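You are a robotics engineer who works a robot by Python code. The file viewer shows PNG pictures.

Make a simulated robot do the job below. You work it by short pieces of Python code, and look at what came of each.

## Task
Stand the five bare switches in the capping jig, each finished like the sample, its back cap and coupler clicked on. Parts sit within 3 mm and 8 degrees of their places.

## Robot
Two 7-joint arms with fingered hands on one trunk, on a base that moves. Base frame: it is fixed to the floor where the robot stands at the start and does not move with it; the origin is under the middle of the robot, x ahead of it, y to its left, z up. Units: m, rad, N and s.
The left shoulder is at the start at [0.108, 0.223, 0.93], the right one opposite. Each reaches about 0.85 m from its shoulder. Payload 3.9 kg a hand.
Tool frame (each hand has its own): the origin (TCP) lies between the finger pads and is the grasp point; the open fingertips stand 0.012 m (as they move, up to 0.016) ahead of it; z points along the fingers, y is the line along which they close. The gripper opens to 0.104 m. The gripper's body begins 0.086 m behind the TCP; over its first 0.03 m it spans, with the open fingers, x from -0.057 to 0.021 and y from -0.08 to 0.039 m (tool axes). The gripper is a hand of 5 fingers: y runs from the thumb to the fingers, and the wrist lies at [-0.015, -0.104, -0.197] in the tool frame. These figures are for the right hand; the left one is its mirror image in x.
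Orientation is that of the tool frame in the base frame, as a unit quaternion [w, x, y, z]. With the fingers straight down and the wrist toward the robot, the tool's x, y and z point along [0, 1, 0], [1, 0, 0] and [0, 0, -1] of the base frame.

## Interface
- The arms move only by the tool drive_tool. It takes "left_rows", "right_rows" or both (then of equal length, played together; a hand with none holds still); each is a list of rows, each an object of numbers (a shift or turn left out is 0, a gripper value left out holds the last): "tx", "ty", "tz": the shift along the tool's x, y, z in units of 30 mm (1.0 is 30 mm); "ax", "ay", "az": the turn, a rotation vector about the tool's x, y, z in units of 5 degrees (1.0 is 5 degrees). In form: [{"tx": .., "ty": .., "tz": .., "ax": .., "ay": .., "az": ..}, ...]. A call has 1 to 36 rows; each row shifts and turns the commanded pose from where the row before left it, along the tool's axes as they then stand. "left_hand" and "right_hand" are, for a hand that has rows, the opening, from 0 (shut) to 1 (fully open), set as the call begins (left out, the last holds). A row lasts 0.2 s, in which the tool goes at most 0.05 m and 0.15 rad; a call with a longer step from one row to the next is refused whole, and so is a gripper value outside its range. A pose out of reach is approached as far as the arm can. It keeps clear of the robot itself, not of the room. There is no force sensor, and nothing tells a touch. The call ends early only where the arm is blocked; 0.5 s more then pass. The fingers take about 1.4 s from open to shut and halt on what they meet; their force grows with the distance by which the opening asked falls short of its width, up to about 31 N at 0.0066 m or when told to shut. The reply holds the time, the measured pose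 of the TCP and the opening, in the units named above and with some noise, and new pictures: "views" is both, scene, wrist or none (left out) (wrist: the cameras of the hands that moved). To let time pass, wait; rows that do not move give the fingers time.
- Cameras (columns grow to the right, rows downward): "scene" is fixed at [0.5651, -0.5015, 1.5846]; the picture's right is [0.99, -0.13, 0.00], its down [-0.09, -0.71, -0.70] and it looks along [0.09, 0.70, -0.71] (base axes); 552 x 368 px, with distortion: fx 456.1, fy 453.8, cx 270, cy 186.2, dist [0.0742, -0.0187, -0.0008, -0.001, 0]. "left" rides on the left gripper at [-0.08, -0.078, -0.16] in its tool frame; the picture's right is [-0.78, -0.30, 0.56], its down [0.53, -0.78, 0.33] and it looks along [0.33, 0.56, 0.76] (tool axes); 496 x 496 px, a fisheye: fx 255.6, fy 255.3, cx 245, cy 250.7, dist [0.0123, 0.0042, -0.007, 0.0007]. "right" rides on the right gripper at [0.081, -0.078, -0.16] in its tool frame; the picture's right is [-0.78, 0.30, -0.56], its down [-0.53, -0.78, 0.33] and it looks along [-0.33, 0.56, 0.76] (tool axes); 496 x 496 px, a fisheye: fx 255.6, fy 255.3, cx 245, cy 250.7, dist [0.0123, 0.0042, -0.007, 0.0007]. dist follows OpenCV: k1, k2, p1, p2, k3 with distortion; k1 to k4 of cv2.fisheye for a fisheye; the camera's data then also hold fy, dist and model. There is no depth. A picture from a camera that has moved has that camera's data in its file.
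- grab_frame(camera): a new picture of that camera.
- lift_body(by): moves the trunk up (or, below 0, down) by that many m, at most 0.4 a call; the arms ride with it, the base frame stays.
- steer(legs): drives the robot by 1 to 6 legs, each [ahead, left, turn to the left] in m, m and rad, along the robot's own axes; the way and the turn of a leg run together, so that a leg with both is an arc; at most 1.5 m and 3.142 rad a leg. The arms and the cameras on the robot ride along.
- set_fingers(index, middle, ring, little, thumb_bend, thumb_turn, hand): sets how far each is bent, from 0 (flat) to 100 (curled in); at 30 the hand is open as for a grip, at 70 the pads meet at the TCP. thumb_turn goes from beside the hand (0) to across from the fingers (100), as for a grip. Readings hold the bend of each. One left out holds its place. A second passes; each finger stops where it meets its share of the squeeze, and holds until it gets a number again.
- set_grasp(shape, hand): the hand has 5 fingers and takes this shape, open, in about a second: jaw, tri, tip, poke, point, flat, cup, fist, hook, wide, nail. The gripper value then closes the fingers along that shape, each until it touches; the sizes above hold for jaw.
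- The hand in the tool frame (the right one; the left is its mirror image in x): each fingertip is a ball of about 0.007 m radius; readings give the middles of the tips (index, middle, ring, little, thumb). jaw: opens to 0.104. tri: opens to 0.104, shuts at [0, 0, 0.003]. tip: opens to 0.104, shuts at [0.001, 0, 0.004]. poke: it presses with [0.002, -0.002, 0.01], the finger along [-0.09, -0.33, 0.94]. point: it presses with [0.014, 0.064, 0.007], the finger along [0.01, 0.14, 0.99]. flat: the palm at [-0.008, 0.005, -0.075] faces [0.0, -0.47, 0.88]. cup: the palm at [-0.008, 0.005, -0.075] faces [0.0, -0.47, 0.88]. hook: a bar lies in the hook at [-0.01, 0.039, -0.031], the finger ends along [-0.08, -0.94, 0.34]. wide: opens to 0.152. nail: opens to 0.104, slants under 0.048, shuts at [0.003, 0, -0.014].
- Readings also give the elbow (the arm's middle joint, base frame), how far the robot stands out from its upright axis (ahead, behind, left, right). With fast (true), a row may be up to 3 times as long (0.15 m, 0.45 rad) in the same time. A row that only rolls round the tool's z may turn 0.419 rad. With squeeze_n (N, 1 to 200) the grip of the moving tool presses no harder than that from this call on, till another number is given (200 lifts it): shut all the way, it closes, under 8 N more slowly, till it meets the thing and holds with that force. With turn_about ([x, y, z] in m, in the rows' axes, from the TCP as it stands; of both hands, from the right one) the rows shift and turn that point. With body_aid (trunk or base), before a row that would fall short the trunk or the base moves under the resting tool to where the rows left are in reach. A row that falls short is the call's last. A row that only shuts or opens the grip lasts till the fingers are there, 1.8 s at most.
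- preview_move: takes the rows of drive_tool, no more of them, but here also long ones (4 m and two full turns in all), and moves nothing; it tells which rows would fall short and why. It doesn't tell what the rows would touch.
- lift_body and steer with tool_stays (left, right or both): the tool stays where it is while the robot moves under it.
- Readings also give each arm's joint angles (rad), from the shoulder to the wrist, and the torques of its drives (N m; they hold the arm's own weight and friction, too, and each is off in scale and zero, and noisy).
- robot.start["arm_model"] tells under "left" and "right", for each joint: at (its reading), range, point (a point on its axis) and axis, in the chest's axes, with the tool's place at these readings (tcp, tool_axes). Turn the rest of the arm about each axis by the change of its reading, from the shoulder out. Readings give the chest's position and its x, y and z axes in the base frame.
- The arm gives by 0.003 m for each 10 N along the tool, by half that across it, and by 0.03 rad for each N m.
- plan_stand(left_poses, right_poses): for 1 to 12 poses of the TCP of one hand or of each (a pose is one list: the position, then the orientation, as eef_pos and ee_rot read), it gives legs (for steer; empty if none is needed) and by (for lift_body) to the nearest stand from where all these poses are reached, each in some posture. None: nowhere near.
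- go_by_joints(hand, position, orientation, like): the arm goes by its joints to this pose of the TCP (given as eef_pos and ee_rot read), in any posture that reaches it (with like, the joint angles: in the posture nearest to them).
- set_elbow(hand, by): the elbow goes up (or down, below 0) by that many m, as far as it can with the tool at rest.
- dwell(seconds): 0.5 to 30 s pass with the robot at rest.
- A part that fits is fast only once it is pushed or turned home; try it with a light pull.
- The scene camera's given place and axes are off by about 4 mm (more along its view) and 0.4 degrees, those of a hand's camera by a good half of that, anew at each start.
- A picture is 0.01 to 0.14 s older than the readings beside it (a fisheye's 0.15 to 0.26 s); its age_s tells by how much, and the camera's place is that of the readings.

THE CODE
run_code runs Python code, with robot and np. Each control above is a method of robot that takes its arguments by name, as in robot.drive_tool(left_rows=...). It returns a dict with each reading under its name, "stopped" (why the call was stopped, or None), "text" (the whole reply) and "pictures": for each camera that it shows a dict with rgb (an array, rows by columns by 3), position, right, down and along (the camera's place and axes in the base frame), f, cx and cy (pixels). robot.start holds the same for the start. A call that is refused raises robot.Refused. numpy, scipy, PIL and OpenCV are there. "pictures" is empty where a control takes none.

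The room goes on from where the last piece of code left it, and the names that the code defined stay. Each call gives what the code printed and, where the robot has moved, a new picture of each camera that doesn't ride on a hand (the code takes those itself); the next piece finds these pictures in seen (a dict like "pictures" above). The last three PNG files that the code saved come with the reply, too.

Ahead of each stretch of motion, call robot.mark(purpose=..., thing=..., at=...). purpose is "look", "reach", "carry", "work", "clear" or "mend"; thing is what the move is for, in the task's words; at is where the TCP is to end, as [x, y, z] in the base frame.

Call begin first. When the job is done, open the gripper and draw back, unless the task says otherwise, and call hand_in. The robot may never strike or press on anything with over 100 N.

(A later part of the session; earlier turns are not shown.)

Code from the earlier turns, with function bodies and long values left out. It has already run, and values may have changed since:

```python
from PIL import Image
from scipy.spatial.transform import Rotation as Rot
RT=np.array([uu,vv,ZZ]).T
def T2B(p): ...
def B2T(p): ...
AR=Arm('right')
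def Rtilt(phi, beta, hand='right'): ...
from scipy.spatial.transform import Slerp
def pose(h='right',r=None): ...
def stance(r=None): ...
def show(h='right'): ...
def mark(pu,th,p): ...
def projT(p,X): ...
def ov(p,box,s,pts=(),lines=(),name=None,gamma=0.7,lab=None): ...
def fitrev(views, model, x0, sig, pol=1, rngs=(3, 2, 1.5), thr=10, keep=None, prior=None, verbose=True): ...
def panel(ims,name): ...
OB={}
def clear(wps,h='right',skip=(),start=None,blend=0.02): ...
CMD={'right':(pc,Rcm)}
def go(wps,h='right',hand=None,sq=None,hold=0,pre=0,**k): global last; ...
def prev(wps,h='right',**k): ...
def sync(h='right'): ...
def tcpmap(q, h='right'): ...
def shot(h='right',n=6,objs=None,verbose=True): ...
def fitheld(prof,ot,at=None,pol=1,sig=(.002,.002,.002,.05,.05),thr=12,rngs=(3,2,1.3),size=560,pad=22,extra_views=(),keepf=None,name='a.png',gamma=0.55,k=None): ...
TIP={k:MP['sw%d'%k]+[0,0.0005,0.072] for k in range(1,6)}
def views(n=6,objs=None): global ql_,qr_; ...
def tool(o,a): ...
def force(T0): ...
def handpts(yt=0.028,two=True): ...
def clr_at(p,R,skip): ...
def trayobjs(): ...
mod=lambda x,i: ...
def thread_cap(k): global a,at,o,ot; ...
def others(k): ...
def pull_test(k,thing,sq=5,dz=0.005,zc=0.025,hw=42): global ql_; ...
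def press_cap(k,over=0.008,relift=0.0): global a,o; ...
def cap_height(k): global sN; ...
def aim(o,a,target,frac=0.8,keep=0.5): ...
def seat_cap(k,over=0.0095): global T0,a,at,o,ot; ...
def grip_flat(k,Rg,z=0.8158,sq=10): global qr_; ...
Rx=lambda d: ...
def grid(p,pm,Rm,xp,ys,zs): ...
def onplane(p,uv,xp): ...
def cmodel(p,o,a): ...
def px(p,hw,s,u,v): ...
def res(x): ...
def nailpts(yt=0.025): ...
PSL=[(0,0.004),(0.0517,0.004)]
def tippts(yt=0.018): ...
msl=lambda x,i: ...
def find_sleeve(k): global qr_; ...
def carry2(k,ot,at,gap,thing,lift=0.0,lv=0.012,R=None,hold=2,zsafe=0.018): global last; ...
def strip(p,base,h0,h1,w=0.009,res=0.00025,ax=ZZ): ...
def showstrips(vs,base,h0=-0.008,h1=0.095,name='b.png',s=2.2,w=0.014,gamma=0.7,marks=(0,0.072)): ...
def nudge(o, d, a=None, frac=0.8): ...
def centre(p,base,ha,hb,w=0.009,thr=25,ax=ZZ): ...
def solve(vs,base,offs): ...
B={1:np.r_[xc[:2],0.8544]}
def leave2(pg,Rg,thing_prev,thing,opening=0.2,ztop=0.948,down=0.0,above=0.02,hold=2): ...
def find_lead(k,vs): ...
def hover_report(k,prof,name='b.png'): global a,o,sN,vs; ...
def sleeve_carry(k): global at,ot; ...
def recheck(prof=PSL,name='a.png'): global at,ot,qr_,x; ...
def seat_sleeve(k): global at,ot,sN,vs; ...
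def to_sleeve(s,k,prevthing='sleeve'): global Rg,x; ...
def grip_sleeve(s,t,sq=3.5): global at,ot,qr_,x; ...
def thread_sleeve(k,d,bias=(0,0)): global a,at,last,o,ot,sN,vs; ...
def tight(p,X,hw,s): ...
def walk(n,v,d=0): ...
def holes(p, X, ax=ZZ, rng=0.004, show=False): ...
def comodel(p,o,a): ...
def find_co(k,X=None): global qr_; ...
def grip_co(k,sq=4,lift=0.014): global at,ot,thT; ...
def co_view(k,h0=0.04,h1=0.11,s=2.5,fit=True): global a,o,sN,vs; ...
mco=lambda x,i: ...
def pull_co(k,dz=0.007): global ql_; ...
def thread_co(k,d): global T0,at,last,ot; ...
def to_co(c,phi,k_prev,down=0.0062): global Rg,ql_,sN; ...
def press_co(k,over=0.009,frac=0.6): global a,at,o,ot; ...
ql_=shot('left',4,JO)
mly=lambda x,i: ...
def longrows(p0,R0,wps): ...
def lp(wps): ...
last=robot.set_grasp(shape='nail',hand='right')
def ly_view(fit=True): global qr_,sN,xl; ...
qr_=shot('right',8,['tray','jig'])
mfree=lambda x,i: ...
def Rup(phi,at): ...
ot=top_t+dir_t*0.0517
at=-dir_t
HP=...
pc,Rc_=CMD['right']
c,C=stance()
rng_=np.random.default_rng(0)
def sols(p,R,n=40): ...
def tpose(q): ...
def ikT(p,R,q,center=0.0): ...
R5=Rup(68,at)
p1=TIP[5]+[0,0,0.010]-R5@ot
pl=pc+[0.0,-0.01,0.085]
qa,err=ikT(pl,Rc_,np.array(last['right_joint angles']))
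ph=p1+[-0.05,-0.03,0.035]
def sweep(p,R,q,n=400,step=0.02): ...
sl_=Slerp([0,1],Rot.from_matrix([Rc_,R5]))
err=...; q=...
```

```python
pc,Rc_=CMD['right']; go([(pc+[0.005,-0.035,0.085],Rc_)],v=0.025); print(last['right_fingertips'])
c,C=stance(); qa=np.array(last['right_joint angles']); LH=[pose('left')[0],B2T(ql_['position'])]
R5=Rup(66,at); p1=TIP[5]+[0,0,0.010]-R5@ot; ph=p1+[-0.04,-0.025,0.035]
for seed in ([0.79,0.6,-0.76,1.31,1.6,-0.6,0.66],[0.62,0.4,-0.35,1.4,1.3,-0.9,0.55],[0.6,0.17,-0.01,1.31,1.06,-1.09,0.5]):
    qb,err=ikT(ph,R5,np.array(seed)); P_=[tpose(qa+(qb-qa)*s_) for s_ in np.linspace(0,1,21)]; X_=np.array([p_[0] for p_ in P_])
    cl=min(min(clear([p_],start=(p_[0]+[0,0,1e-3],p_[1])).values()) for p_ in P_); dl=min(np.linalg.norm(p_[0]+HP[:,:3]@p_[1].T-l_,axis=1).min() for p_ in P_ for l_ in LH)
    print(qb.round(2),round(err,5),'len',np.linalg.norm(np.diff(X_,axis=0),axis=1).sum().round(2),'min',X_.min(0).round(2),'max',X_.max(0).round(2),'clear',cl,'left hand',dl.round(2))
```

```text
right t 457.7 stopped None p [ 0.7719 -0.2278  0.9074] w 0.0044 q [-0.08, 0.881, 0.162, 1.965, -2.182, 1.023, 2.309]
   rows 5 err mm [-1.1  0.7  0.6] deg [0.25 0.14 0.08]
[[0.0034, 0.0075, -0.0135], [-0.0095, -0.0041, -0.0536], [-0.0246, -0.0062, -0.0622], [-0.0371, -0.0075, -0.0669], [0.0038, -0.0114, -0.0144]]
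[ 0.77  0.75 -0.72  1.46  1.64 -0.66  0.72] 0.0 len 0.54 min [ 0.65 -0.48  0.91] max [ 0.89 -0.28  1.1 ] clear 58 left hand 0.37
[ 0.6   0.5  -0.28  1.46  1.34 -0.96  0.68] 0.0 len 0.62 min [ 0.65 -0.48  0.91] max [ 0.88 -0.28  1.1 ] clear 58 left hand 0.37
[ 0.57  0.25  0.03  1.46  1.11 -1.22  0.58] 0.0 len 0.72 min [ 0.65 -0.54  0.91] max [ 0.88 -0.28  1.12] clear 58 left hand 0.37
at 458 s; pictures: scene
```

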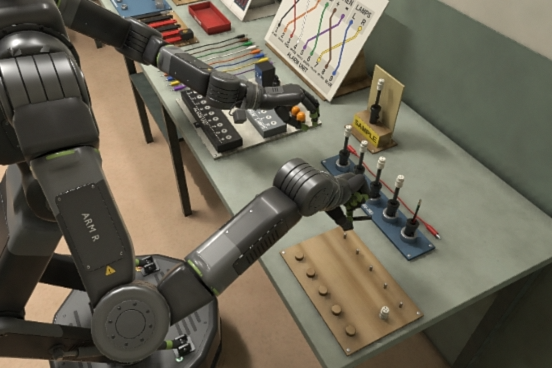

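```python
print(c,C); print(last['chest position'],last['chest axes']); print(tpose(qa)[0],pose()[0]); print(AR.q0, robot.start['arm_model']['right'])
```

```text
[0.2981 0.1789 1.2209] [[ 0.9998 -0.0129  0.0135]
 [ 0.013   0.9999 -0.0016]
 [-0.0135  0.0018  0.9999]]
[0.219, 0.27, 1.2209] [[0.9352, 0.3538, -0.0135], [-0.3538, 0.9353, 0.0018], [0.0132, 0.0031, 0.9999]]
[ 0.6463 -0.4779  0.9089] [ 0.7719 -0.2278  0.9074]
[ 2.6892  0.4102 -1.1104  1.8844 -1.2872  2.0111 -1.5767] {'at': [2.6892, 0.41015, -1.11038, 1.88443, -1.28718, 2.01114, -1.57673], 'range': [[-1.15192, 2.96706], [-0.40143, 2.56563], [-2.56563, 2.56563], [0.03491, 2.51327], [-2.86234, 2.86234], [-2.00713, 2.00713], [-3.00197, 3.00197]], 'point': [[0.0377, -0.1547, -0.0001], [0.0377, -0.2242, -0.0002], [0.0769, -0.2634, 0.0809], [0.1635, -0.3386, 0.2805], [0.1351, -0.2537, 0.3222], [0.0619, -0.0678, 0.3708], [0.1082, -0.0677, 0.3411]], 'axis': [[0.0004, -1.0, -0.0011], [0.9005, 0.0009, -0.4349], [0.399, -0.3996, 0.8253], [-0.8836, -0.4081, 0.2296], [-0.3562, 0.9041, 0.2361], [-0.5391, 0.0076, -0.8422], [0.8422, 0.0011, -0.5391]], 'slides': [False, False, False, False, False, False, False], 'tcp': [0.2285, -0.0525, 0.2223], 'tool_axes': [[-0.0001, 1.0, 0.0019], [0.9374, -0.0006, 0.3482], [0.3482, 0.0018, -0.9374]]}
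at 458 s; pictures: none, as the robot has not moved
```

```python
def tpose(q):
    pp,RR=AR.fk(q); return c+C@pp,C@RR
def ikT(p,R,q,center=0.0): return AR.ik(C.T@(np.array(p)-c),C.T@R,q,it=90,center=center)
def elb(q): return c+C@AR.fk(q,True)[2][3]
print(tpose(qa)[0],pose()[0])
def sols(p,R,n=40):
    out=[]
    for i in range(n):
        q0=AR.rg[:,0]+rng_.random(7)*(AR.rg[:,1]-AR.rg[:,0]); q,err=ikT(p,R,q0,0.15)
        if err<0.0005 and not any(np.abs(q-o_[0]).max()<0.35 for o_ in out): out.append((q,np.minimum(q-AR.rg[:,0],AR.rg[:,1]-q).min(),elb(q)))
    return sorted(out,key=lambda t:-t[1])
pc,Rc_=CMD['right']
for phi in (50,60,70,75):
    R=Rup(phi,at); sl_=Slerp([0,1],Rot.from_matrix([Rc_,R])); p1=TIP[5]+[0,0,0.010]-R@ot; q=qa.copy(); print(phi)
    for s_ in np.linspace(0,1,21):
        q,err=ikT(pc+(p1+[0,0,0.01]-pc)*s_,sl_(s_).as_matrix(),q,0.03)
        if round(s_*20)%5==0: print('   path',round(s_,2),q.round(2),round(err,4),elb(q).round(2))
    q,err=ikT(B[5]-R@ot,R,q,0.03); print('   down',q.round(2),round(err,4),elb(q).round(2))
    for q,m,el in sols(p1,R,25)[:3]: print('   other',q.round(2),round(m,2),el.round(2))
```

```text
[ 0.7707 -0.2283  0.9089] [ 0.7719 -0.2278  0.9074]
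50
   path 0.0 [-0.06  0.85  0.16  1.96 -2.2   1.04  2.29] 0.0 [ 0.35 -0.29  1.01]
   path 0.25 [ 0.13  0.7   0.27  1.76 -2.08  1.16  2.54] 0.0 [ 0.39 -0.26  0.98]
   path 0.5 [ 0.3   0.53  0.42  1.58 -2.1   1.26  2.83] 0.0 [ 0.44 -0.22  0.96]
   path 0.75 [ 0.59  0.2   0.82  1.46 -2.44  1.48  3.  ] 0.0 [ 0.53 -0.12  0.96]
   path 1.0 [ 1.01 -0.04  1.37  1.42 -2.86  1.54  3.  ] 0.0387 [ 0.62 -0.05  1.04]
   down [ 0.84  0.01  1.36  1.2  -2.75  1.36  2.98] 0.0 [ 0.58 -0.07  1.  ]
   other [ 0.3   0.97 -0.19  1.4   1.49 -0.48  0.88] 1.11 [ 0.41 -0.31  1.04]
   other [ 0.45  1.15 -0.58  1.4   1.76 -0.26  0.85] 1.1 [ 0.42 -0.34  1.1 ]
   other [ 0.4   0.42  0.48  1.4   0.99 -1.05  0.6 ] 0.82 [ 0.47 -0.18  0.95]
60
   path 0.0 [-0.06  0.85  0.16  1.96 -2.2   1.04  2.29] 0.0 [ 0.35 -0.29  1.01]
   path 0.25 [ 0.15  0.75  0.22  1.73 -2.03  1.17  2.53] 0.0 [ 0.39 -0.27  0.99]
   path 0.5 [ 0.31  0.67  0.29  1.51 -1.96  1.24  2.82] 0.0 [ 0.44 -0.25  0.98]
   path 0.75 [ 0.58  0.34  0.68  1.33 -2.27  1.49  3.  ] 0.0001 [ 0.52 -0.16  0.97]
   path 1.0 [ 1.01  0.08  1.33  1.24 -2.86  1.64  3.  ] 0.0147 [ 0.61 -0.09  1.05]
   down [ 0.82  0.16  1.26  1.01 -2.67  1.44  2.96] 0.0 [ 0.58 -0.11  1.  ]
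   other [ 0.49  1.06 -0.47  1.22  2.09 -0.54  0.35] 0.77 [ 0.44 -0.32  1.08]
   other [ 0.55  0.38  0.62  1.22  1.   -1.28  0.33] 0.72 [ 0.51 -0.17  0.97]
   other [ 1.49  0.15  2.06  1.22 -0.51 -1.55 -0.65] 0.45 [ 0.66 -0.11  1.18]
70
   path 0.0 [-0.06  0.85  0.16  1.96 -2.2   1.04  2.29] 0.0 [ 0.35 -0.29  1.01]
   path 0.25 [ 0.18  0.8   0.17  1.7  -1.99  1.18  2.52] 0.0 [ 0.4  -0.28  1.  ]
   path 0.5 [ 0.36  0.78  0.15  1.43 -1.81  1.22  2.78] 0.0 [ 0.44 -0.28  1.01]
   path 0.75 [ 0.53  0.62  0.32  1.18 -1.87  1.34  3.  ] 0.0088 [ 0.49 -0.24  1.  ]
   path 1.0 [ 1.    0.22  1.23  1.02 -2.8   1.69  3.  ] 0.0011 [ 0.61 -0.13  1.05]
   down [ 0.83  0.32  1.12  0.73 -2.55  1.46  2.89] 0.0 [ 0.57 -0.16  1.02]
   other [ 0.6   0.96 -0.4   1.    2.1  -0.86  0.14] 0.76 [ 0.47 -0.31  1.07]
   other [ 0.59  0.58  0.36  1.    1.33 -1.26  0.21] 0.74 [ 0.51 -0.23  1.  ]
   other [ 1.35  0.22  1.87  1.   -0.38 -1.67 -0.54] 0.34 [ 0.65 -0.13  1.14]
75
   path 0.0 [-0.06  0.85  0.16  1.96 -2.2   1.04  2.29] 0.0 [ 0.35 -0.29  1.01]
   path 0.25 [ 0.19  0.82  0.15  1.69 -1.97  1.19  2.51] 0.0 [ 0.4  -0.29  1.01]
   path 0.5 [ 0.39  0.83  0.07  1.39 -1.75  1.22  2.75] 0.0 [ 0.44 -0.29  1.02]
   path 0.75 [ 0.55  0.86 -0.08  1.1  -1.48  1.16  2.99] 0.0 [ 0.47 -0.29  1.05]
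   path 1.0 [ 1.02  1.09 -1.21  0.89 -0.38  0.84  2.97] 0.0 [ 0.49 -0.32  1.14]
   down [ 0.93  0.88 -1.22  0.52 -0.24  0.97  2.72] 0.0 [ 0.52 -0.28  1.09]
   other [ 0.67  0.63  0.27  0.86  1.42 -1.31  0.11] 0.7 [ 0.52 -0.24  1.02]
   other [ 0.72  0.94 -0.52  0.86  2.2  -0.97  0.02] 0.66 [ 0.49 -0.3   1.08]
   other [ 1.38  0.3   1.95  0.86 -0.52 -1.66 -0.58] 0.35 [ 0.64 -0.15  1.15]
at 458 s; pictures: none, as the robot has not moved
```

```python
import inspect
print(pose('right'))
print(last.keys())
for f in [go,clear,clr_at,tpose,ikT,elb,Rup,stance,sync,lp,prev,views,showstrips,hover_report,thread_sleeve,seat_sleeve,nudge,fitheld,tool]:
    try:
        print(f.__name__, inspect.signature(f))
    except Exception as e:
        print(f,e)
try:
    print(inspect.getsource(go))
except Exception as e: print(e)
print(type(sols), len(sols))
print(OB if len(str(OB))<3000 else str(OB)[:3000])
print(np.shape(HP), np.shape(LH))
```

```text
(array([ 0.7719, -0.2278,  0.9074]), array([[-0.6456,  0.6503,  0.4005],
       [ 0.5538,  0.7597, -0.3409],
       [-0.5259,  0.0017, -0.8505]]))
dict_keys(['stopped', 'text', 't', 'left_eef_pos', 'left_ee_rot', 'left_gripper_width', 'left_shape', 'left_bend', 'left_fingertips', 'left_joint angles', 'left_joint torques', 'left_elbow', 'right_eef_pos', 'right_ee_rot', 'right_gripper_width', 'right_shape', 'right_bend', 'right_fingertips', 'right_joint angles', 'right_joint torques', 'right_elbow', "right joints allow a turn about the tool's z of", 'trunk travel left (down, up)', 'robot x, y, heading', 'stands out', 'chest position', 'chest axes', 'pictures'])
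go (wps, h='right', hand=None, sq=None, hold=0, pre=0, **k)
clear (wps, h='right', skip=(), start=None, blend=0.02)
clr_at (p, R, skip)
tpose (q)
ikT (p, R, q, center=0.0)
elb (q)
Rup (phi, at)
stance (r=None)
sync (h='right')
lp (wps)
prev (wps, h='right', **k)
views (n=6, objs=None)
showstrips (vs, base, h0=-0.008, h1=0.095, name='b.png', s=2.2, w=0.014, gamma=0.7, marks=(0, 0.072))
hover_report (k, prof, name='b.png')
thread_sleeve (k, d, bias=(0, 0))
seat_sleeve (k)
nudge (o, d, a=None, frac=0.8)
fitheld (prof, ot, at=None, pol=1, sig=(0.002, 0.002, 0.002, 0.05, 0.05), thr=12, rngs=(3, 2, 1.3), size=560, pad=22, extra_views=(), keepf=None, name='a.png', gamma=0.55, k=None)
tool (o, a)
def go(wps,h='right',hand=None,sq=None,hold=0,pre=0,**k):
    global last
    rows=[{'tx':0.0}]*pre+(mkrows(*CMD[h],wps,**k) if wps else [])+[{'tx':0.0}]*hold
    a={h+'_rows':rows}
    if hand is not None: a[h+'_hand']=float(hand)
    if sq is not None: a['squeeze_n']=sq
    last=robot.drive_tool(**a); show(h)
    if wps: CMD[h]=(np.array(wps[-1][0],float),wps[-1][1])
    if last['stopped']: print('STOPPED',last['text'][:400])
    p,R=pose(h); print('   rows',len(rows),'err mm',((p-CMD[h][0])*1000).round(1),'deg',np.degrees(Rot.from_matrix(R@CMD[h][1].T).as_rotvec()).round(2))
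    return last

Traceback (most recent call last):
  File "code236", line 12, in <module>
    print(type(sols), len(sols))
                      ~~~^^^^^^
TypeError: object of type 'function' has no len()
at 458 s; pictures: none, as the robot has not moved
```

```python
print(str(OB)[:2500])
print(np.shape(HP), np.shape(LH))
```

```text
{'ring1': (np.float64(0.907398824246185), np.float64(-0.007444027707356936), 0.018, 0.823), 'ring2': (np.float64(0.9071370161752695), np.float64(-0.06917064024692682), 0.018, 0.823), 'ring3': (np.float64(0.9057278953290487), np.float64(-0.132081325610161), 0.018, 0.823), 'ring4': (np.float64(0.9055981485687605), np.float64(-0.1946239217583877), 0.018, 0.823), 'co5': (np.float64(0.7476101130336326), np.float64(-0.3785599526044049), 0.008, 0.83), 'ring5': (np.float64(0.9046322770667476), np.float64(-0.25588275789363374), 0.018, 0.823), 'sample': (1.05, 0.065, 0.075, 1.0), 'lamps': (0.905, 0.235, 0.035, 0.85), 'grey': (0.815, 0.215, 0.05, 0.835), 'w1': (np.float64(0.9091978534944958), np.float64(-0.006602428326829105), 0.0075, 0.935), 'sw1': (np.float64(0.9080290255816332), np.float64(-0.006747295101568364), 0.013, 0.858), 'w2': (np.float64(0.9077572718588095), np.float64(-0.0683883209282156), 0.0075, 0.935), 'sw2': (np.float64(0.9072922806000334), np.float64(-0.0692390872199547), 0.013, 0.858), 'w3': (np.float64(0.9072135029650251), np.float64(-0.13093663472313968), 0.0075, 0.935), 'sw3': (np.float64(0.9080123628902642), np.float64(-0.1312401946553349), 0.013, 0.858), 'w4': (np.float64(0.9072500318584422), np.float64(-0.1934689766091132), 0.0075, 0.935), 'sw4': (np.float64(0.9071617220807411), np.float64(-0.19403909512432466), 0.013, 0.858), 'w5': (np.float64(0.9069651169784656), np.float64(-0.25560405247288204), 0.003, 0.927), 'sw5': (np.float64(0.9069651169784656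), np.float64(-0.25560405247288204), 0.013, 0.858), 'peg1': (0.676, -0.1927, 0.0085, 0.8145), 'peg2': (0.6757000000000001, -0.23870000000000002, 0.0085, 0.8145), 'peg3': (0.6754, -0.2847, 0.0085, 0.8145), 'peg4': (0.6751, -0.3307, 0.0085, 0.8145), 'peg5': (0.6748000000000001, -0.37670000000000003, 0.0085, 0.8145), 'pin1': (np.float64(0.7881877770097239), np.float64(-0.19353640956305454), 0.003, 0.82), 'pin2': (np.float64(0.7878585052853827), np.float64(-0.2395235127158141), 0.003, 0.82), 'pin3': (np.float64(0.7877730926578934), np.float64(-0.28569876063662725), 0.003, 0.82), 'pin4': (np.float64(0.7872137730645693), np.float64(-0.33176774578393664), 0.003, 0.82), 'pin5': (np.float64(0.7868795232569422), np.float64(-0.3779273241438604), 0.003, 0.82)}
(59, 4) (2, 3)
at 458 s; pictures: none, as the robot has not moved
```

```python
c,C=stance(); qa=np.array(last['right_joint angles'])
print(tpose(qa)[0], pose()[0])
def jclear(q0,q1,skip=(),n=40):
    out={}; path=[]
    for t in np.linspace(0,1,n):
        q=q0+(q1-q0)*t; p,R=tpose(q); W=p+HP[:,:3]@R.T; path.append(np.r_[p,R@at])
        out['table']=min(out.get('table',9),(W[:,2]-HP[:,3]).min()-0.806)
        for k,(a_,b_,r,t_) in OB.items():
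            if k in skip: continue
            d=np.hypot(np.maximum(np.hypot(W[:,0]-a_,W[:,1]-b_)-r,0),np.maximum(W[:,2]-t_,0))-HP[:,3]; out[k]=min(out.get(k,9),d.min())
        s=np.array([LH[0]+(LH[1]-LH[0])*u for u in np.linspace(0,1,6)])
        out['LH']=min(out.get('LH',9),(np.linalg.norm(W[:,None]-s[None],axis=2)-HP[:,3:4]).min()-0.06)
    return {k:round(float(v)*1000) for k,v in sorted(out.items(),key=lambda t:t[1])[:5]},np.array(path)
for phi in (40,50,60,70,80):
    R=Rup(phi,at); p1=TIP[5]+[0,0,0.004]-R@ot; ps=B[5]-R@ot
    print('phi',phi,'z',R[:,2].round(2),'y',R[:,1].round(2),'cam',(p1+R@[0.081,-0.078,-0.16]).round(3),'wrist',(p1+R@[-0.015,-0.104,-0.197]).round(3),'seat clr',clr_at(ps,R,('w5','sw5','ring5')))
    pp=p1+[-0.04,-0.025,0.035]
    for q,m,e in sols(pp,R,40)[:4]:
        cl,path=jclear(qa,q)
        print('   ',q.round(2),round(m,2),e.round(2),cl,'zmin',path[:,2].min().round(3),'dq',np.abs(q-qa).max().round(2))
```

```text
[ 0.7707 -0.2283  0.9089] [ 0.7719 -0.2278  0.9074]
phi 40 z [ 0.68  0.63 -0.38] y [ 0.64 -0.76 -0.12] cam [ 0.783 -0.281  1.107] wrist [ 0.706 -0.3    1.036] seat clr {'w4': 37, 'sw4': 44, 'ring4': 49, 'table': 50, 'pin4': 57}
    [ 0.04  0.91  0.16  1.66  1.02 -0.59  1.32] 0.86 [ 0.37 -0.3   1.02] {'w5': 54, 'w4': 80, 'w3': 89, 'pin1': 95, 'pin2': 95} zmin 0.909 dq 3.2
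    [ 0.14  1.33 -0.37  1.66  0.68 -0.22  2.09] 0.86 [ 0.37 -0.36  1.14] {'w5': 54, 'w4': 77, 'w3': 86, 'pin1': 95, 'pin2': 95} zmin 0.909 dq 2.87
    [ 0.01  1.06  0.02  1.66 -2.14  0.45 -1.65] 0.73 [ 0.36 -0.33  1.06] {'w5': 54, 'w4': 72, 'pin1': 95, 'pin2': 95, 'sw5': 99} zmin 0.909 dq 3.95
    [ 0.1   0.72  0.3   1.66 -2.16  0.77 -2.  ] 0.7 [ 0.38 -0.27  0.98] {'w5': 54, 'w4': 78, 'pin1': 95, 'pin2': 95, 'pin3': 102} zmin 0.909 dq 4.31
phi 50 z [ 0.56  0.74 -0.38] y [ 0.76 -0.64 -0.12] cam [ 0.789 -0.303  1.107] wrist [ 0.717 -0.334  1.036] seat clr {'w4': 42, 'sw4': 44, 'ring4': 49, 'table': 50, 'pin4': 60}
    [ 0.27  1.34 -0.48  1.52  2.05 -0.22  0.68] 0.81 [ 0.38 -0.36  1.14] {'w5': 53, 'w4': 89, 'w3': 90, 'pin1': 95, 'pin2': 95} zmin 0.909 dq 4.23
    [ 0.38  0.41  0.64  1.52  0.98 -1.23  0.6 ] 0.78 [ 0.46 -0.18  0.95] {'w5': 54, 'w4': 75, 'pin1': 95, 'pin2': 95, 'w3': 99} zmin 0.909 dq 3.16
    [ 0.1   0.96  0.11  1.52 -1.67  0.62 -2.27] 0.73 [ 0.38 -0.31  1.04] {'w5': 54, 'w4': 69, 'pin2': 95, 'pin1': 95, 'sw5': 98} zmin 0.909 dq 4.58
    [ 1.48  1.43 -1.93  1.52  0.58  0.14  2.38] 0.63 [ 0.41 -0.37  1.21] {'LH': 41, 'w4': 48, 'w5': 50, 'w3': 56, 'w2': 68} zmin 0.909 dq 2.76
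phi 60 z [ 0.42  0.82 -0.38] y [ 0.86 -0.5  -0.12] cam [ 0.799 -0.322  1.107] wrist [ 0.734 -0.366  1.036] seat clr {'sw4': 44, 'w4': 47, 'ring4': 49, 'table': 50, 'pin4': 64}
    [ 0.24  1.1  -0.13  1.35  1.98 -0.65  0.45] 0.88 [ 0.4  -0.33  1.08] {'w5': 52, 'w4': 78, 'w3': 83, 'pin1': 95, 'pin2': 95} zmin 0.909 dq 4.16
    [ 0.49  0.44  0.67  1.35  1.06 -1.39  0.4 ] 0.62 [ 0.49 -0.19  0.97] {'w5': 54, 'w4': 75, 'pin1': 95, 'pin2': 95, 'w3': 99} zmin 0.909 dq 3.24
    [ 0.37  1.27 -0.49  1.35  2.36 -0.49  0.25] 0.5 [ 0.4  -0.35  1.12] {'w5': 47, 'w3': 81, 'w4': 85, 'pin1': 95, 'pin2': 95} zmin 0.909 dq 4.55
    [ 0.33  0.67  0.4   1.35 -1.78  1.12 -2.63] 0.37 [ 0.44 -0.25  0.99] {'w5': 54, 'w4': 82, 'pin1': 95, 'pin2': 95, 'sw5': 101} zmin 0.909 dq 4.94
phi 70 z [ 0.27  0.89 -0.38] y [ 0.93 -0.34 -0.12] cam [ 0.813 -0.34   1.107] wrist [ 0.756 -0.394  1.036] seat clr {'sw4': 44, 'ring4': 49, 'table': 50, 'w4': 50, 'co5': 70}
    [ 0.41  1.   -0.1   1.14  1.98 -0.96  0.25] 0.88 [ 0.43 -0.32  1.06] {'w5': 50, 'w4': 68, 'w3': 83, 'sw5': 90, 'pin1': 95} zmin 0.909 dq 4.17
    [ 0.45  0.72  0.32  1.14  1.51 -1.25  0.3 ] 0.76 [ 0.46 -0.26  1.01] {'w5': 53, 'w4': 69, 'pin1': 95, 'w3': 95, 'pin2': 95} zmin 0.909 dq 3.7
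    [ 1.53  1.29 -2.04  1.14  0.17  0.68  2.72] 0.28 [ 0.45 -0.35  1.2 ] {'w4': 26, 'w5': 33, 'w3': 36, 'LH': 51, 'w2': 57} zmin 0.892 dq 2.36
    [ 0.8   0.33  0.98  1.14  0.72 -1.73  0.07] 0.28 [ 0.56 -0.16  1.01] {'w5': 54, 'w4': 82, 'pin1': 95, 'pin2': 95, 'pin3': 102} zmin 0.909 dq 2.9
phi 80 z [ 0.12  0.92 -0.38] y [ 0.98 -0.17 -0.12] cam [ 0.829 -0.355  1.107] wrist [ 0.782 -0.419  1.036] seat clr {'sw4': 44, 'ring4': 49, 'table': 50, 'w4': 50, 'co5': 77}
    [ 0.62  0.81  0.11  0.89  1.7  -1.36  0.1 ] 0.65 [ 0.49 -0.28  1.05] {'w5': 50, 'w4': 64, 'sw5': 88, 'w3': 91, 'pin1': 95} zmin 0.909 dq 3.88
    [ 0.71  1.05 -0.52  0.89  2.29 -1.11 -0.02] 0.58 [ 0.47 -0.32  1.1 ] {'w5': 46, 'w4': 60, 'sw5': 69, 'w3': 71, 'table': 80} zmin 0.909 dq 4.47
    [1.61 0.47 2.3  0.89 2.08 1.66 2.37] 0.27 [ 0.63 -0.2   1.22] {'table': 29, 'peg5': 30, 'co5': 34, 'peg4': 46, 'w5': 54} zmin 0.857 dq 4.26
    [ 1.42  1.17 -1.92  0.89  0.08  0.98  2.74] 0.26 [ 0.48 -0.34  1.19] {'w4': 22, 'w5': 23, 'w3': 37, 'table': 39, 'sw4': 55} zmin 0.865 dq 2.27
at 458 s; pictures: none, as the robot has not moved
```

```python
for phi in (40,45,50):
    R=Rup(phi,at); p1=TIP[5]+[0,0,0.004]-R@ot; ps=B[5]-R@ot; pp=p1+[-0.025,-0.02,0.02]
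    q,err=ikT(pp,R,np.array([0.1,0.85,0.2,1.55,1.2,-0.7,1.0]),0.0); print(phi,pp.round(3),q.round(2),err)
    q1,e1=ikT(p1,R,q); q2,e2=ikT(ps,R,q1); print('  hover',q1.round(2),'seat',q2.round(2),e1,e2)
    cl,path=jclear(qa,q); print('  ',cl); 
    if phi==45: print(path[::4].round(3))
```

```text
40 [ 0.887 -0.273  0.983] [ 0.13  0.78  0.18  1.6   0.99 -0.66  1.2 ] 1.2945004130216571e-08
  hover [ 0.21  0.72  0.09  1.53  0.91 -0.63  1.2 ] seat [ 0.19  0.68  0.01  1.35  1.07 -0.43  0.99] 1.8951674406746252e-08 4.773636493463485e-09
   {'w5': 33, 'w4': 75, 'w3': 87, 'sw5': 90, 'pin1': 95}
45 [ 0.887 -0.272  0.983] [ 0.15  0.81  0.17  1.53  1.19 -0.67  1.  ] 6.2441005889715104e-09
  hover [ 0.24  0.75  0.08  1.46  1.13 -0.63  0.99] seat [ 0.23  0.68  0.03  1.28  1.31 -0.5   0.7 ] 2.8427659348330486e-08 3.533832665329899e-08
   {'w5': 33, 'w4': 75, 'w3': 88, 'sw5': 90, 'pin1': 95}
[[ 0.771 -0.228  0.909 -0.823  0.544 -0.163]
 [ 0.794 -0.178  0.941 -0.858  0.496 -0.131]
 [ 0.815 -0.151  0.991 -0.85   0.515 -0.116]
 [ 0.836 -0.155  1.045 -0.804  0.591 -0.064]
 [ 0.856 -0.185  1.088 -0.726  0.685  0.058]
 [ 0.874 -0.231  1.108 -0.621  0.742  0.25 ]
 [ 0.888 -0.278  1.1   -0.495  0.721  0.484]
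 [ 0.897 -0.311  1.071 -0.357  0.607  0.71 ]
 [ 0.899 -0.319  1.031 -0.216  0.414  0.884]
 [ 0.895 -0.3    0.997 -0.085  0.18   0.98 ]]
50 [ 0.886 -0.272  0.983] [ 0.19  0.84  0.14  1.46  1.38 -0.7   0.81] 1.597582642124673e-08
  hover [ 0.28  0.78  0.05  1.39  1.33 -0.67  0.8 ] seat [ 0.27  0.67  0.05  1.2   1.48 -0.6   0.48] 2.7266904450156716e-08 4.946959410171199e-09
   {'w5': 33, 'w4': 74, 'w3': 87, 'sw5': 90, 'pin1': 95}
at 458 s; pictures: none, as the robot has not moved
```

```python
phi=50; R5=Rup(phi,at); p1=TIP[5]+[0,0,0.004]-R5@ot; pp=p1+[-0.02,-0.016,0.018]
q,err=ikT(pp,R5,np.array([0.19,0.84,0.14,1.46,1.38,-0.7,0.81]),0.0); print(q, jclear(qa,q)[0])
qq=Rot.from_matrix(RT@R5).as_quat(); quat=[float(qq[3]),float(qq[0]),float(qq[1]),float(qq[2])]
print(Rot.from_matrix(RT@pose()[1]).as_quat(), last['right_ee_rot'])
mark('carry','sleeve',p1)
try:
    last=robot.go_by_joints(hand='right',position=[float(x) for x in T2B(pp)],orientation=quat,like=[float(x) for x in q])
    show(); print(last['stopped'], last['right_joint angles'], last['right_fingertips'])
    sync('right'); print(CMD['right'][0]-pp)
    views(6); 
    pm,Rm=tcpmap(qr_); print(pm+Rm@ot, Rm@at)
    panel([Image.fromarray(np.clip(qr_['rgb'],0,255).astype(np.uint8)).resize((744,744)),Image.fromarray(np.clip(ql_['rgb'],0,255).astype(np.uint8)).resize((744,744))],'a.png')
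except robot.Refused as e: print('REFUSED',e)
```

```text
[ 0.2059  0.8314  0.123   1.447   1.367  -0.6954  0.8123] {'w5': 27, 'w4': 70, 'w3': 86, 'sw5': 87, 'pin1': 95}
[ 0.1721  0.9464 -0.048   0.2691] [0.269, 0.172, 0.946, -0.048]
REFUSED it found no way there; nothing moved
at 458 s; pictures: scene
```

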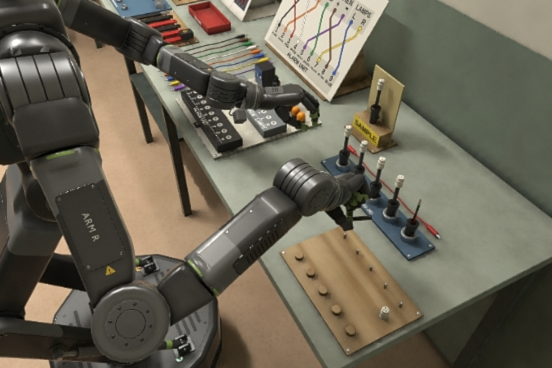

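```python
def gbj(pp,R,q):
    global last
    qq=Rot.from_matrix(RT@R).as_quat(); quat=[float(qq[3]),float(qq[0]),float(qq[1]),float(qq[2])]
    try:
        last=robot.go_by_joints(hand='right',position=[float(x) for x in T2B(pp)],orientation=quat,like=[float(x) for x in q])
        show(); print(last['stopped'], last['right_joint angles'], last['right_fingertips']); sync('right'); print(CMD['right'][0]-pp); return True
    except robot.Refused as e: print('REFUSED',e); return False
ok=False
for off in ([-0.045,-0.035,0.04],[-0.08,-0.05,0.06]):
    pp=p1+off; q,err=ikT(pp,R5,np.array([0.19,0.84,0.14,1.46,1.38,-0.7,0.81]),0.0); cl,path=jclear(qa,q); print(off,q.round(2),cl)
    if gbj(pp,R5,q): ok=True; break
if ok:
    views(6); pm,Rm=tcpmap(qr_); print(pm+Rm@ot, Rm@at)
    panel([Image.fromarray(np.clip(qr_['rgb'],0,255).astype(np.uint8)).resize((744,744)),Image.fromarray(np.clip(ql_['rgb'],0,255).astype(np.uint8)).resize((744,744))],'a.png')
```

```text
[-0.045, -0.035, 0.04] [ 0.11  0.89  0.22  1.51  1.43 -0.73  0.82] {'w5': 65, 'w4': 77, 'w3': 91, 'pin1': 95, 'pin2': 95}
REFUSED it found no way there; nothing moved
[-0.08, -0.05, 0.06] [-0.05  0.94  0.37  1.6   1.5  -0.75  0.83] {'w4': 81, 'pin1': 95, 'pin2': 95, 'w3': 97, 'w5': 100}
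REFUSED it found no way there; nothing moved
at 458 s; pictures: scene
```

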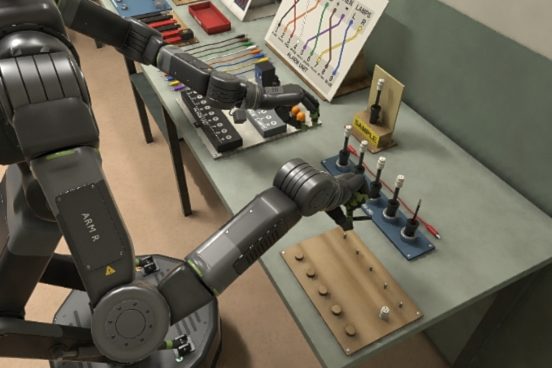

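```python
pp=p1+[-0.03,-0.024,0.025]
qd,_=ikT(pp,R5,np.array([0.19,0.84,0.14,1.46,1.38,-0.7,0.81]),0.0)
qr2,_=ikT(pp,R5,np.array([0.19,0.84,0.14,1.46,1.38-np.pi,0.7,0.81-np.pi]),0.0)
print(qd.round(2),qr2.round(2))
def jwps(q0,q1,n):
    p0,R0=tpose(q0); pc,Rc_=CMD['right']; out=[]
    for t in np.linspace(0,1,n+1)[1:]:
        p,R=tpose(q0+(q1-q0)*t); dR=Rot.from_rotvec(Rot.from_matrix(Rc_@R0.T).as_rotvec()*(1-t)).as_matrix()
        out.append((p+(pc-p0)*(1-t),dR@R))
    return out
for nm,qe in (('flip',qd),('roll',qr2)):
    w=jwps(qa,qe,34); r=robot.preview_move(right_rows=longrows(*CMD['right'],w)); print(nm,r['text'][:900]); print(r.keys())
```

```text
[ 0.17  0.85  0.16  1.47  1.39 -0.71  0.81] [ 0.17  0.85  0.16  1.47 -1.75  0.71 -2.33]
flip every row is in reach
right fingertips at the last pose, as now bent (base frame): [[0.928, 0.027, 0.995], [0.903, -0.008, 0.999], [0.895, -0.02, 0.988], [0.89, -0.027, 0.979], [0.909, 0.033, 0.997]]
dict_keys(['stopped', 'text', 'every row is in reach', 'right fingertips at the last pose, as now bent (base frame)', 'pictures'])
roll every row is in reach
right fingertips at the last pose, as now bent (base frame): [[0.928, 0.027, 0.995], [0.903, -0.008, 1.0], [0.895, -0.02, 0.988], [0.89, -0.028, 0.979], [0.91, 0.032, 0.997]]
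dict_keys(['stopped', 'text', 'every row is in reach', 'right fingertips at the last pose, as now bent (base frame)', 'pictures'])
at 458 s; pictures: scene
```

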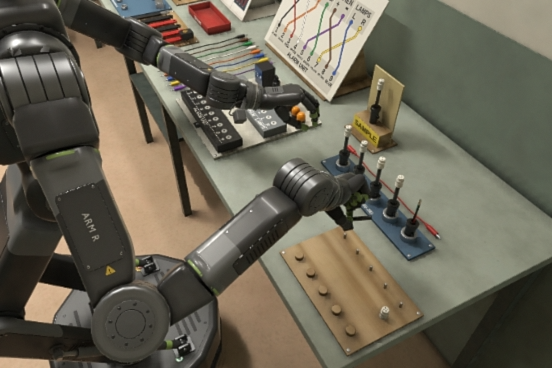

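```python
ax7=np.array([0,0.602,0.798])
for nm,qe in (('flip',qd),('roll',qr2)):
    w=jwps(qa,qe,30); pe,Re=w[-1]
    res=[]
    for ang in (-1.8,-1.2,-0.6,0.6,1.2,1.8):
        ww=w+[(pe+[-0.03,-0.02,0.03],Re),(pe+[-0.03,-0.02,0.03],Re@Rot.from_rotvec(ax7*ang).as_matrix())]
        r=robot.preview_move(right_rows=longrows(*CMD['right'],ww)); res.append((ang,r['text'].split('\n')[0][:110]))
    print(nm); [print('  ',x) for x in res]
    ww=w+[(p1,R5),(B[5]-R5@ot,R5)]; print(lp(ww))
```

```text
flip
   (-1.8, 'every row is in reach')
   (-1.2, 'every row is in reach')
   (-0.6, 'every row is in reach')
   (0.6, 'every row is in reach')
   (1.2, 'every row is in reach')
   (1.8, 'every row is in reach')
every row is in reach
roll
   (-1.8, 'right hand would fall short: row 32 (row 32: joint 7 at its end (1 is at the shoulder); short by 0.003 m and 0')
   (-1.2, 'right hand would fall short: row 32 (row 32: joint 7 at its end (1 is at the shoulder); short by 0.001 m and 0')
   (-0.6, 'every row is in reach')
   (0.6, 'every row is in reach')
   (1.2, 'every row is in reach')
   (1.8, 'every row is in reach')
every row is in reach
at 458 s; pictures: scene
```

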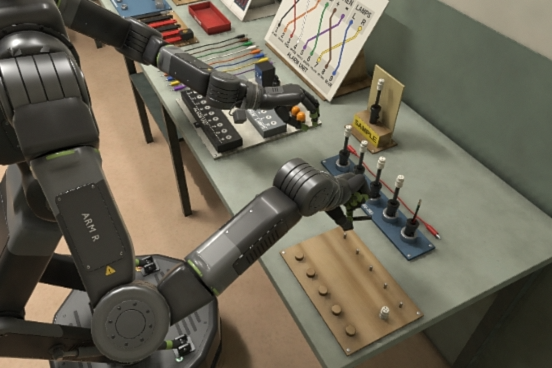

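```python
def jwps2(q0,q1,ts):
    p0,R0=tpose(q0); pc,Rc_=CMD['right']; out=[]
    for t in ts:
        p,R=tpose(q0+(q1-q0)*t); dR=Rot.from_rotvec(Rot.from_matrix(Rc_@R0.T).as_rotvec()*(1-t)).as_matrix()
        out.append((p+(pc-p0)*(1-t),dR@R))
    return out
wts=np.r_[0.4,0.8,np.ones(22),0.8,0.5,0.25]; ts=np.cumsum(wts)/wts.sum()
w=jwps2(qa,qd,ts); pe,Re=w[-1]; rows=longrows(*CMD['right'],w)
print(max(np.linalg.norm([r['tx'],r['ty'],r['tz']])*0.03 for r in rows),max(np.linalg.norm([r['ax'],r['ay'],r['az']])*np.radians(5) for r in rows), jclear(qa,qd)[0])
okk=True
for ang in (-1.8,1.8):
    t_=lp(w+[(pe+[-0.03,-0.02,0.03],Re),(pe+[-0.03,-0.02,0.03],Re@Rot.from_rotvec(ax7*ang).as_matrix())]); print(t_); okk&=t_.startswith('every')
if okk:
    mark('carry','sleeve',p1)
    last=robot.drive_tool(right_rows=rows+[{'tx':0.0}]*2); CMD['right']=(pe,Re); show(); print(last['stopped'],last['right_joint angles'],last['right_fingertips'],(pose()[0]-pe)*1000)
    views(6); pm,Rm=tcpmap(qr_); print(pm+Rm@ot, Rm@at)
    panel([Image.fromarray(np.clip(qr_['rgb'],0,255).astype(np.uint8)).resize((744,744)),Image.fromarray(np.clip(ql_['rgb'],0,255).astype(np.uint8)).resize((744,744))],'a.png')
```

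```text
0.025653930717006824 0.13262393697183994 {'w5': 41, 'w4': 75, 'w3': 88, 'pin1': 95, 'pin2': 95}
every row is in reach
every row is in reach
right t 465.7 stopped None p [ 0.8828 -0.2769  0.9873] w 0.0 q [1.213, 1.407, -1.637, 1.475, 0.321, 0.134, 2.608]
None [1.213, 1.407, -1.637, 1.475, 0.321, 0.134, 2.608] [[0.0058, 0.0042, -0.014], [-0.0085, -0.0031, -0.0565], [-0.0251, -0.0061, -0.0635], [-0.0359, -0.0058, -0.0692], [0.0023, -0.007, -0.0154]] [ 1.4761 -1.0943 -0.4226]
pnp right [ 0.   0.1 -0.5 -2.1 -1.1 -0.5] n 116 med 0.1
pnp left [-0.9  0.2  0.1 -0.8 -0.6  0.8] n 102 med 0.1
[ 0.8777 -0.2797  0.9552] [ 0.0079 -0.0045  1.    ]
at 466 s; pictures: scene, a.png
```

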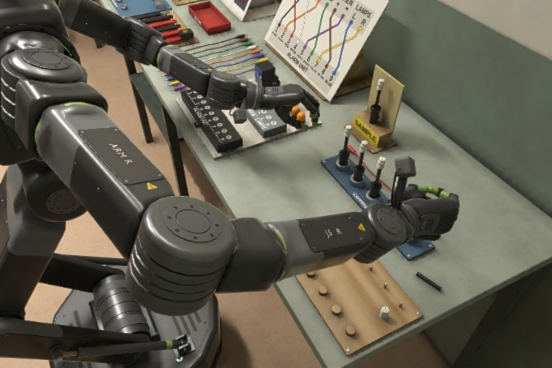

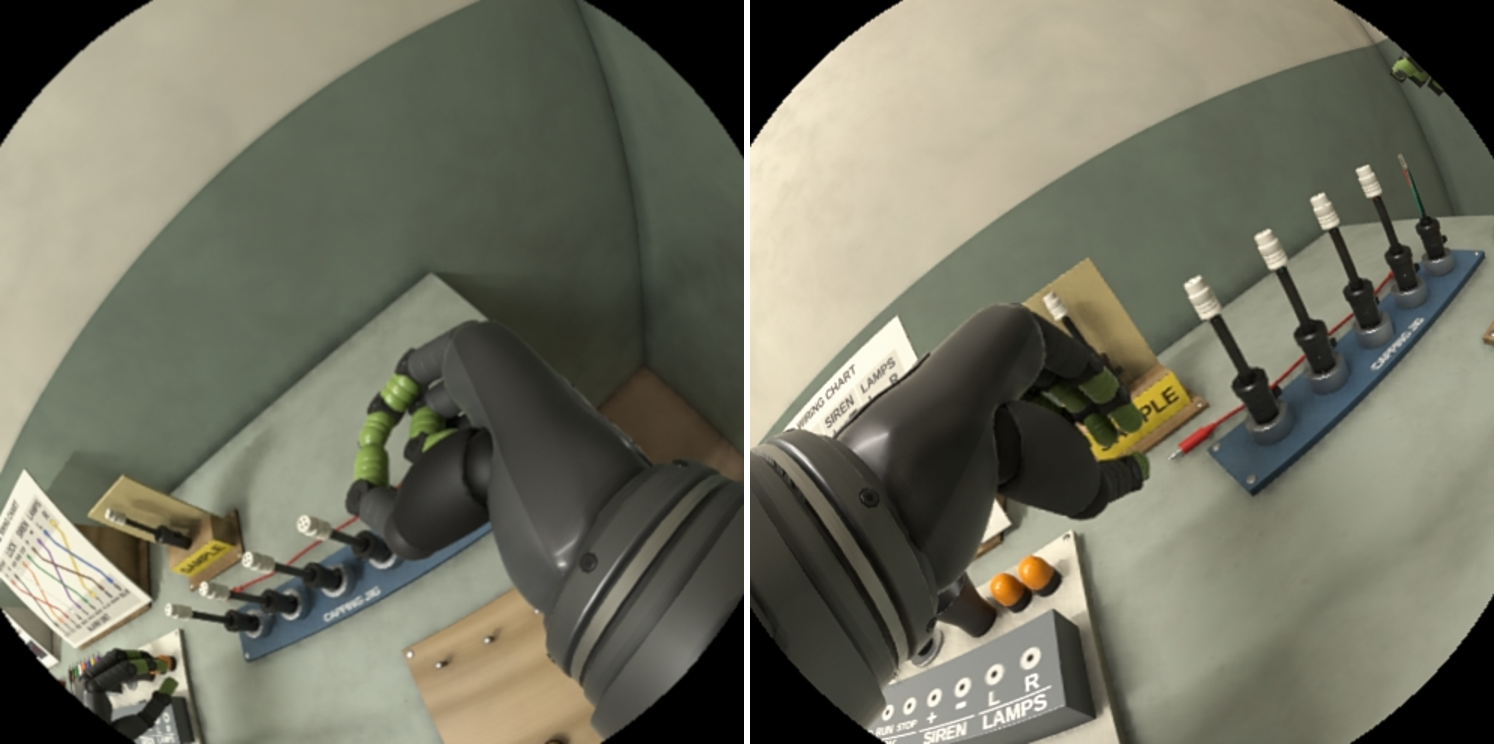

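```python
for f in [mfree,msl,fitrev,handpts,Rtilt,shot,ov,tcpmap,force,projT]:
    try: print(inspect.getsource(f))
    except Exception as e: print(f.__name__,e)
print(PSL)
sN=shot('scene',16)
im=Image.fromarray(np.clip(sN['rgb'],0,255).astype(np.uint8)); im.crop((340,210,480,350)).resize((980,980),Image.LANCZOS).save('a.png')
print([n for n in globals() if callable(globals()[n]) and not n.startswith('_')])
```

```text
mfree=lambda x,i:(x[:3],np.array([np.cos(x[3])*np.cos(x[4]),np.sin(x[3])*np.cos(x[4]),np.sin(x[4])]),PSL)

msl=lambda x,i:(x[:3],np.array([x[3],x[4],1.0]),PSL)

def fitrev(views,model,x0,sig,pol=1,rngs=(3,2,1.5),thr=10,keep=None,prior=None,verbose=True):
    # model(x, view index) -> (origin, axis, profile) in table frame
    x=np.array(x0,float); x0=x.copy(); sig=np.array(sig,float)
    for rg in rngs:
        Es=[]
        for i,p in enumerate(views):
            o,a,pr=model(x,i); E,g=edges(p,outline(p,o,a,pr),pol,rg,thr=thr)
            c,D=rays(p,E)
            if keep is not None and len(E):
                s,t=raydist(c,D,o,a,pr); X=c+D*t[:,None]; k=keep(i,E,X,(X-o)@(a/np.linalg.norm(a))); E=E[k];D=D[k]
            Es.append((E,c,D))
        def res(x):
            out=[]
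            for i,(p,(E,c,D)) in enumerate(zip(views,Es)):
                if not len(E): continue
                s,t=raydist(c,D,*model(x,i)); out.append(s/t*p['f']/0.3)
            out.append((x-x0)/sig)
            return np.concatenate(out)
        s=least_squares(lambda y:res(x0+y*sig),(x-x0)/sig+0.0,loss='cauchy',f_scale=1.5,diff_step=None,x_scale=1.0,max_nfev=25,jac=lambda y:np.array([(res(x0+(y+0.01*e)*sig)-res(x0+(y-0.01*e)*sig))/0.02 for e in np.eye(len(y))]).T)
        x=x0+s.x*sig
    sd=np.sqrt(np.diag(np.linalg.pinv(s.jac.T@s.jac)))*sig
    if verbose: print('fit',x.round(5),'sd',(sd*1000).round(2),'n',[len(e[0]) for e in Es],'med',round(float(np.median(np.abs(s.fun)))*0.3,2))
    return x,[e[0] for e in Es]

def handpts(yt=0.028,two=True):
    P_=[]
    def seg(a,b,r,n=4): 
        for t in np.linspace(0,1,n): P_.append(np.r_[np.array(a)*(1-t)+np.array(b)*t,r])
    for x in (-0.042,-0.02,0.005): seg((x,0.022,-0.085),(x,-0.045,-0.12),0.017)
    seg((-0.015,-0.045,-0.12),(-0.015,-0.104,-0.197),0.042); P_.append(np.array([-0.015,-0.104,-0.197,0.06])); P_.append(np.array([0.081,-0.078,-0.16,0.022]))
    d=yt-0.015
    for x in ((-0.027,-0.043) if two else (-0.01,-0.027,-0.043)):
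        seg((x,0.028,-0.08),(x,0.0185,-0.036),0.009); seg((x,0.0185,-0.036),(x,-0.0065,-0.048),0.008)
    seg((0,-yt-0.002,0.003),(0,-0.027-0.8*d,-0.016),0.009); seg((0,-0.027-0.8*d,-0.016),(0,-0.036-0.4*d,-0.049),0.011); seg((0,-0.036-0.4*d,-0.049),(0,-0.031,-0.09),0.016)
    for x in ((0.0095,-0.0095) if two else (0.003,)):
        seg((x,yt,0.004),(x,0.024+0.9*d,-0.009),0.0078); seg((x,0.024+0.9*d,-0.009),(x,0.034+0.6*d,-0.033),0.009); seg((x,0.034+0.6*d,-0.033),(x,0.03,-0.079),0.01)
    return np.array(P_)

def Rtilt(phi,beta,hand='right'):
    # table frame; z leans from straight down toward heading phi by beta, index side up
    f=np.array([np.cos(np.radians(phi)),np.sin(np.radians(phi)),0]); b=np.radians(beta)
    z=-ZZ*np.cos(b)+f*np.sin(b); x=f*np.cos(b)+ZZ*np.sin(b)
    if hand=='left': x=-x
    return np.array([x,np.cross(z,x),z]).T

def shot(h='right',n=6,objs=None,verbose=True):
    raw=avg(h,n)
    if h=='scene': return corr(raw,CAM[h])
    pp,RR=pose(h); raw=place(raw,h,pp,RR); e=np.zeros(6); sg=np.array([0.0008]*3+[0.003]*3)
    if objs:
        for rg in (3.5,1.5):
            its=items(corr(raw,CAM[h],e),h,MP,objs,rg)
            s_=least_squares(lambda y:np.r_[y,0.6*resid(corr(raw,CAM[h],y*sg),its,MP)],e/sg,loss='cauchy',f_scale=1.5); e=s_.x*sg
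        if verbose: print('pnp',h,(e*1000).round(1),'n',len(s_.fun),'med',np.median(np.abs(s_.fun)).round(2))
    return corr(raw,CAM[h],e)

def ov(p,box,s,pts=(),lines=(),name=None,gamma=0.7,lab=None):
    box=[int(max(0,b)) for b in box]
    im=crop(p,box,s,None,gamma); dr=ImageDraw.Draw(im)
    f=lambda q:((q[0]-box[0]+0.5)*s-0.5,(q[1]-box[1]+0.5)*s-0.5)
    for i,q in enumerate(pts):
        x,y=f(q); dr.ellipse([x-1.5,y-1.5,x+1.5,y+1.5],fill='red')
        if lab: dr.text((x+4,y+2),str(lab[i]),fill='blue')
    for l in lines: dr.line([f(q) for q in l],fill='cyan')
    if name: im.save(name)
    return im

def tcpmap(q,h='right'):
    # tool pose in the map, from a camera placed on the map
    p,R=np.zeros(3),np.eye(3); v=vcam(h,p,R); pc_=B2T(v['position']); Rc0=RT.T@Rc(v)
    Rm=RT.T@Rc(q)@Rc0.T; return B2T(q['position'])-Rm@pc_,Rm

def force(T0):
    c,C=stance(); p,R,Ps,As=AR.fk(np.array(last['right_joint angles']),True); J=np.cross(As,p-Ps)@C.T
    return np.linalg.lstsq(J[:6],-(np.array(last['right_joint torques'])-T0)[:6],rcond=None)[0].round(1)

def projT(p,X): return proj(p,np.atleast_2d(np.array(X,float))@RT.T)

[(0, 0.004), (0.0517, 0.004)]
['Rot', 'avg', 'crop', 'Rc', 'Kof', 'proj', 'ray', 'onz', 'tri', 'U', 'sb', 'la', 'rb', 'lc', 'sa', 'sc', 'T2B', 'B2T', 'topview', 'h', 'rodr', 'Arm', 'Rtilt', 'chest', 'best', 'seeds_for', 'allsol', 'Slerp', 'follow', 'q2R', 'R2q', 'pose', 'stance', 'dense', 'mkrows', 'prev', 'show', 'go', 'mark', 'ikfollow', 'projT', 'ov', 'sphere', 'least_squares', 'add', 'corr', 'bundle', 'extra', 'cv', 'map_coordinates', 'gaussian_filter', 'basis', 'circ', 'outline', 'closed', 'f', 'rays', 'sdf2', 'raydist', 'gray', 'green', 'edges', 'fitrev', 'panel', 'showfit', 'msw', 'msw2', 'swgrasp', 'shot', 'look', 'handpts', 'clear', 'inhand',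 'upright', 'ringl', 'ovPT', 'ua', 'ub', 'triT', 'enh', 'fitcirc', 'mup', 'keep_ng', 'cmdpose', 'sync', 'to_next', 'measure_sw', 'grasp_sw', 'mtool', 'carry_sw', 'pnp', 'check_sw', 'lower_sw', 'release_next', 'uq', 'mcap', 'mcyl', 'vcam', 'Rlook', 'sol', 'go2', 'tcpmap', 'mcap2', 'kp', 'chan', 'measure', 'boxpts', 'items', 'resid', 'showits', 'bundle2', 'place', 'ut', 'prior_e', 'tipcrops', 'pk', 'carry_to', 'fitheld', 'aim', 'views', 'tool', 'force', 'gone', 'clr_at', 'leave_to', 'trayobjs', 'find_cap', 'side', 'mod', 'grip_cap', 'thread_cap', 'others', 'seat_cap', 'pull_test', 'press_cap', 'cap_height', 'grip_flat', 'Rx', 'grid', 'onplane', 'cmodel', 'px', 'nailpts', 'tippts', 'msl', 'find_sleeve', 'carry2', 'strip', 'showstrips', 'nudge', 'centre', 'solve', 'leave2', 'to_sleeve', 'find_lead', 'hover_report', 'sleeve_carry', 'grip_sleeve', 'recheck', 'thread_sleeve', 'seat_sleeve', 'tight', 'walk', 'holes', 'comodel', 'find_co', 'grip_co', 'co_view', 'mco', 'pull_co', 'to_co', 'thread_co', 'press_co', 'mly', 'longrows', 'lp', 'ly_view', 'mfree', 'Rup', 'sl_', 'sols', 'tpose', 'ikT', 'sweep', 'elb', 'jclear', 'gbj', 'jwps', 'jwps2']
at 466 s; pictures: a.png
```

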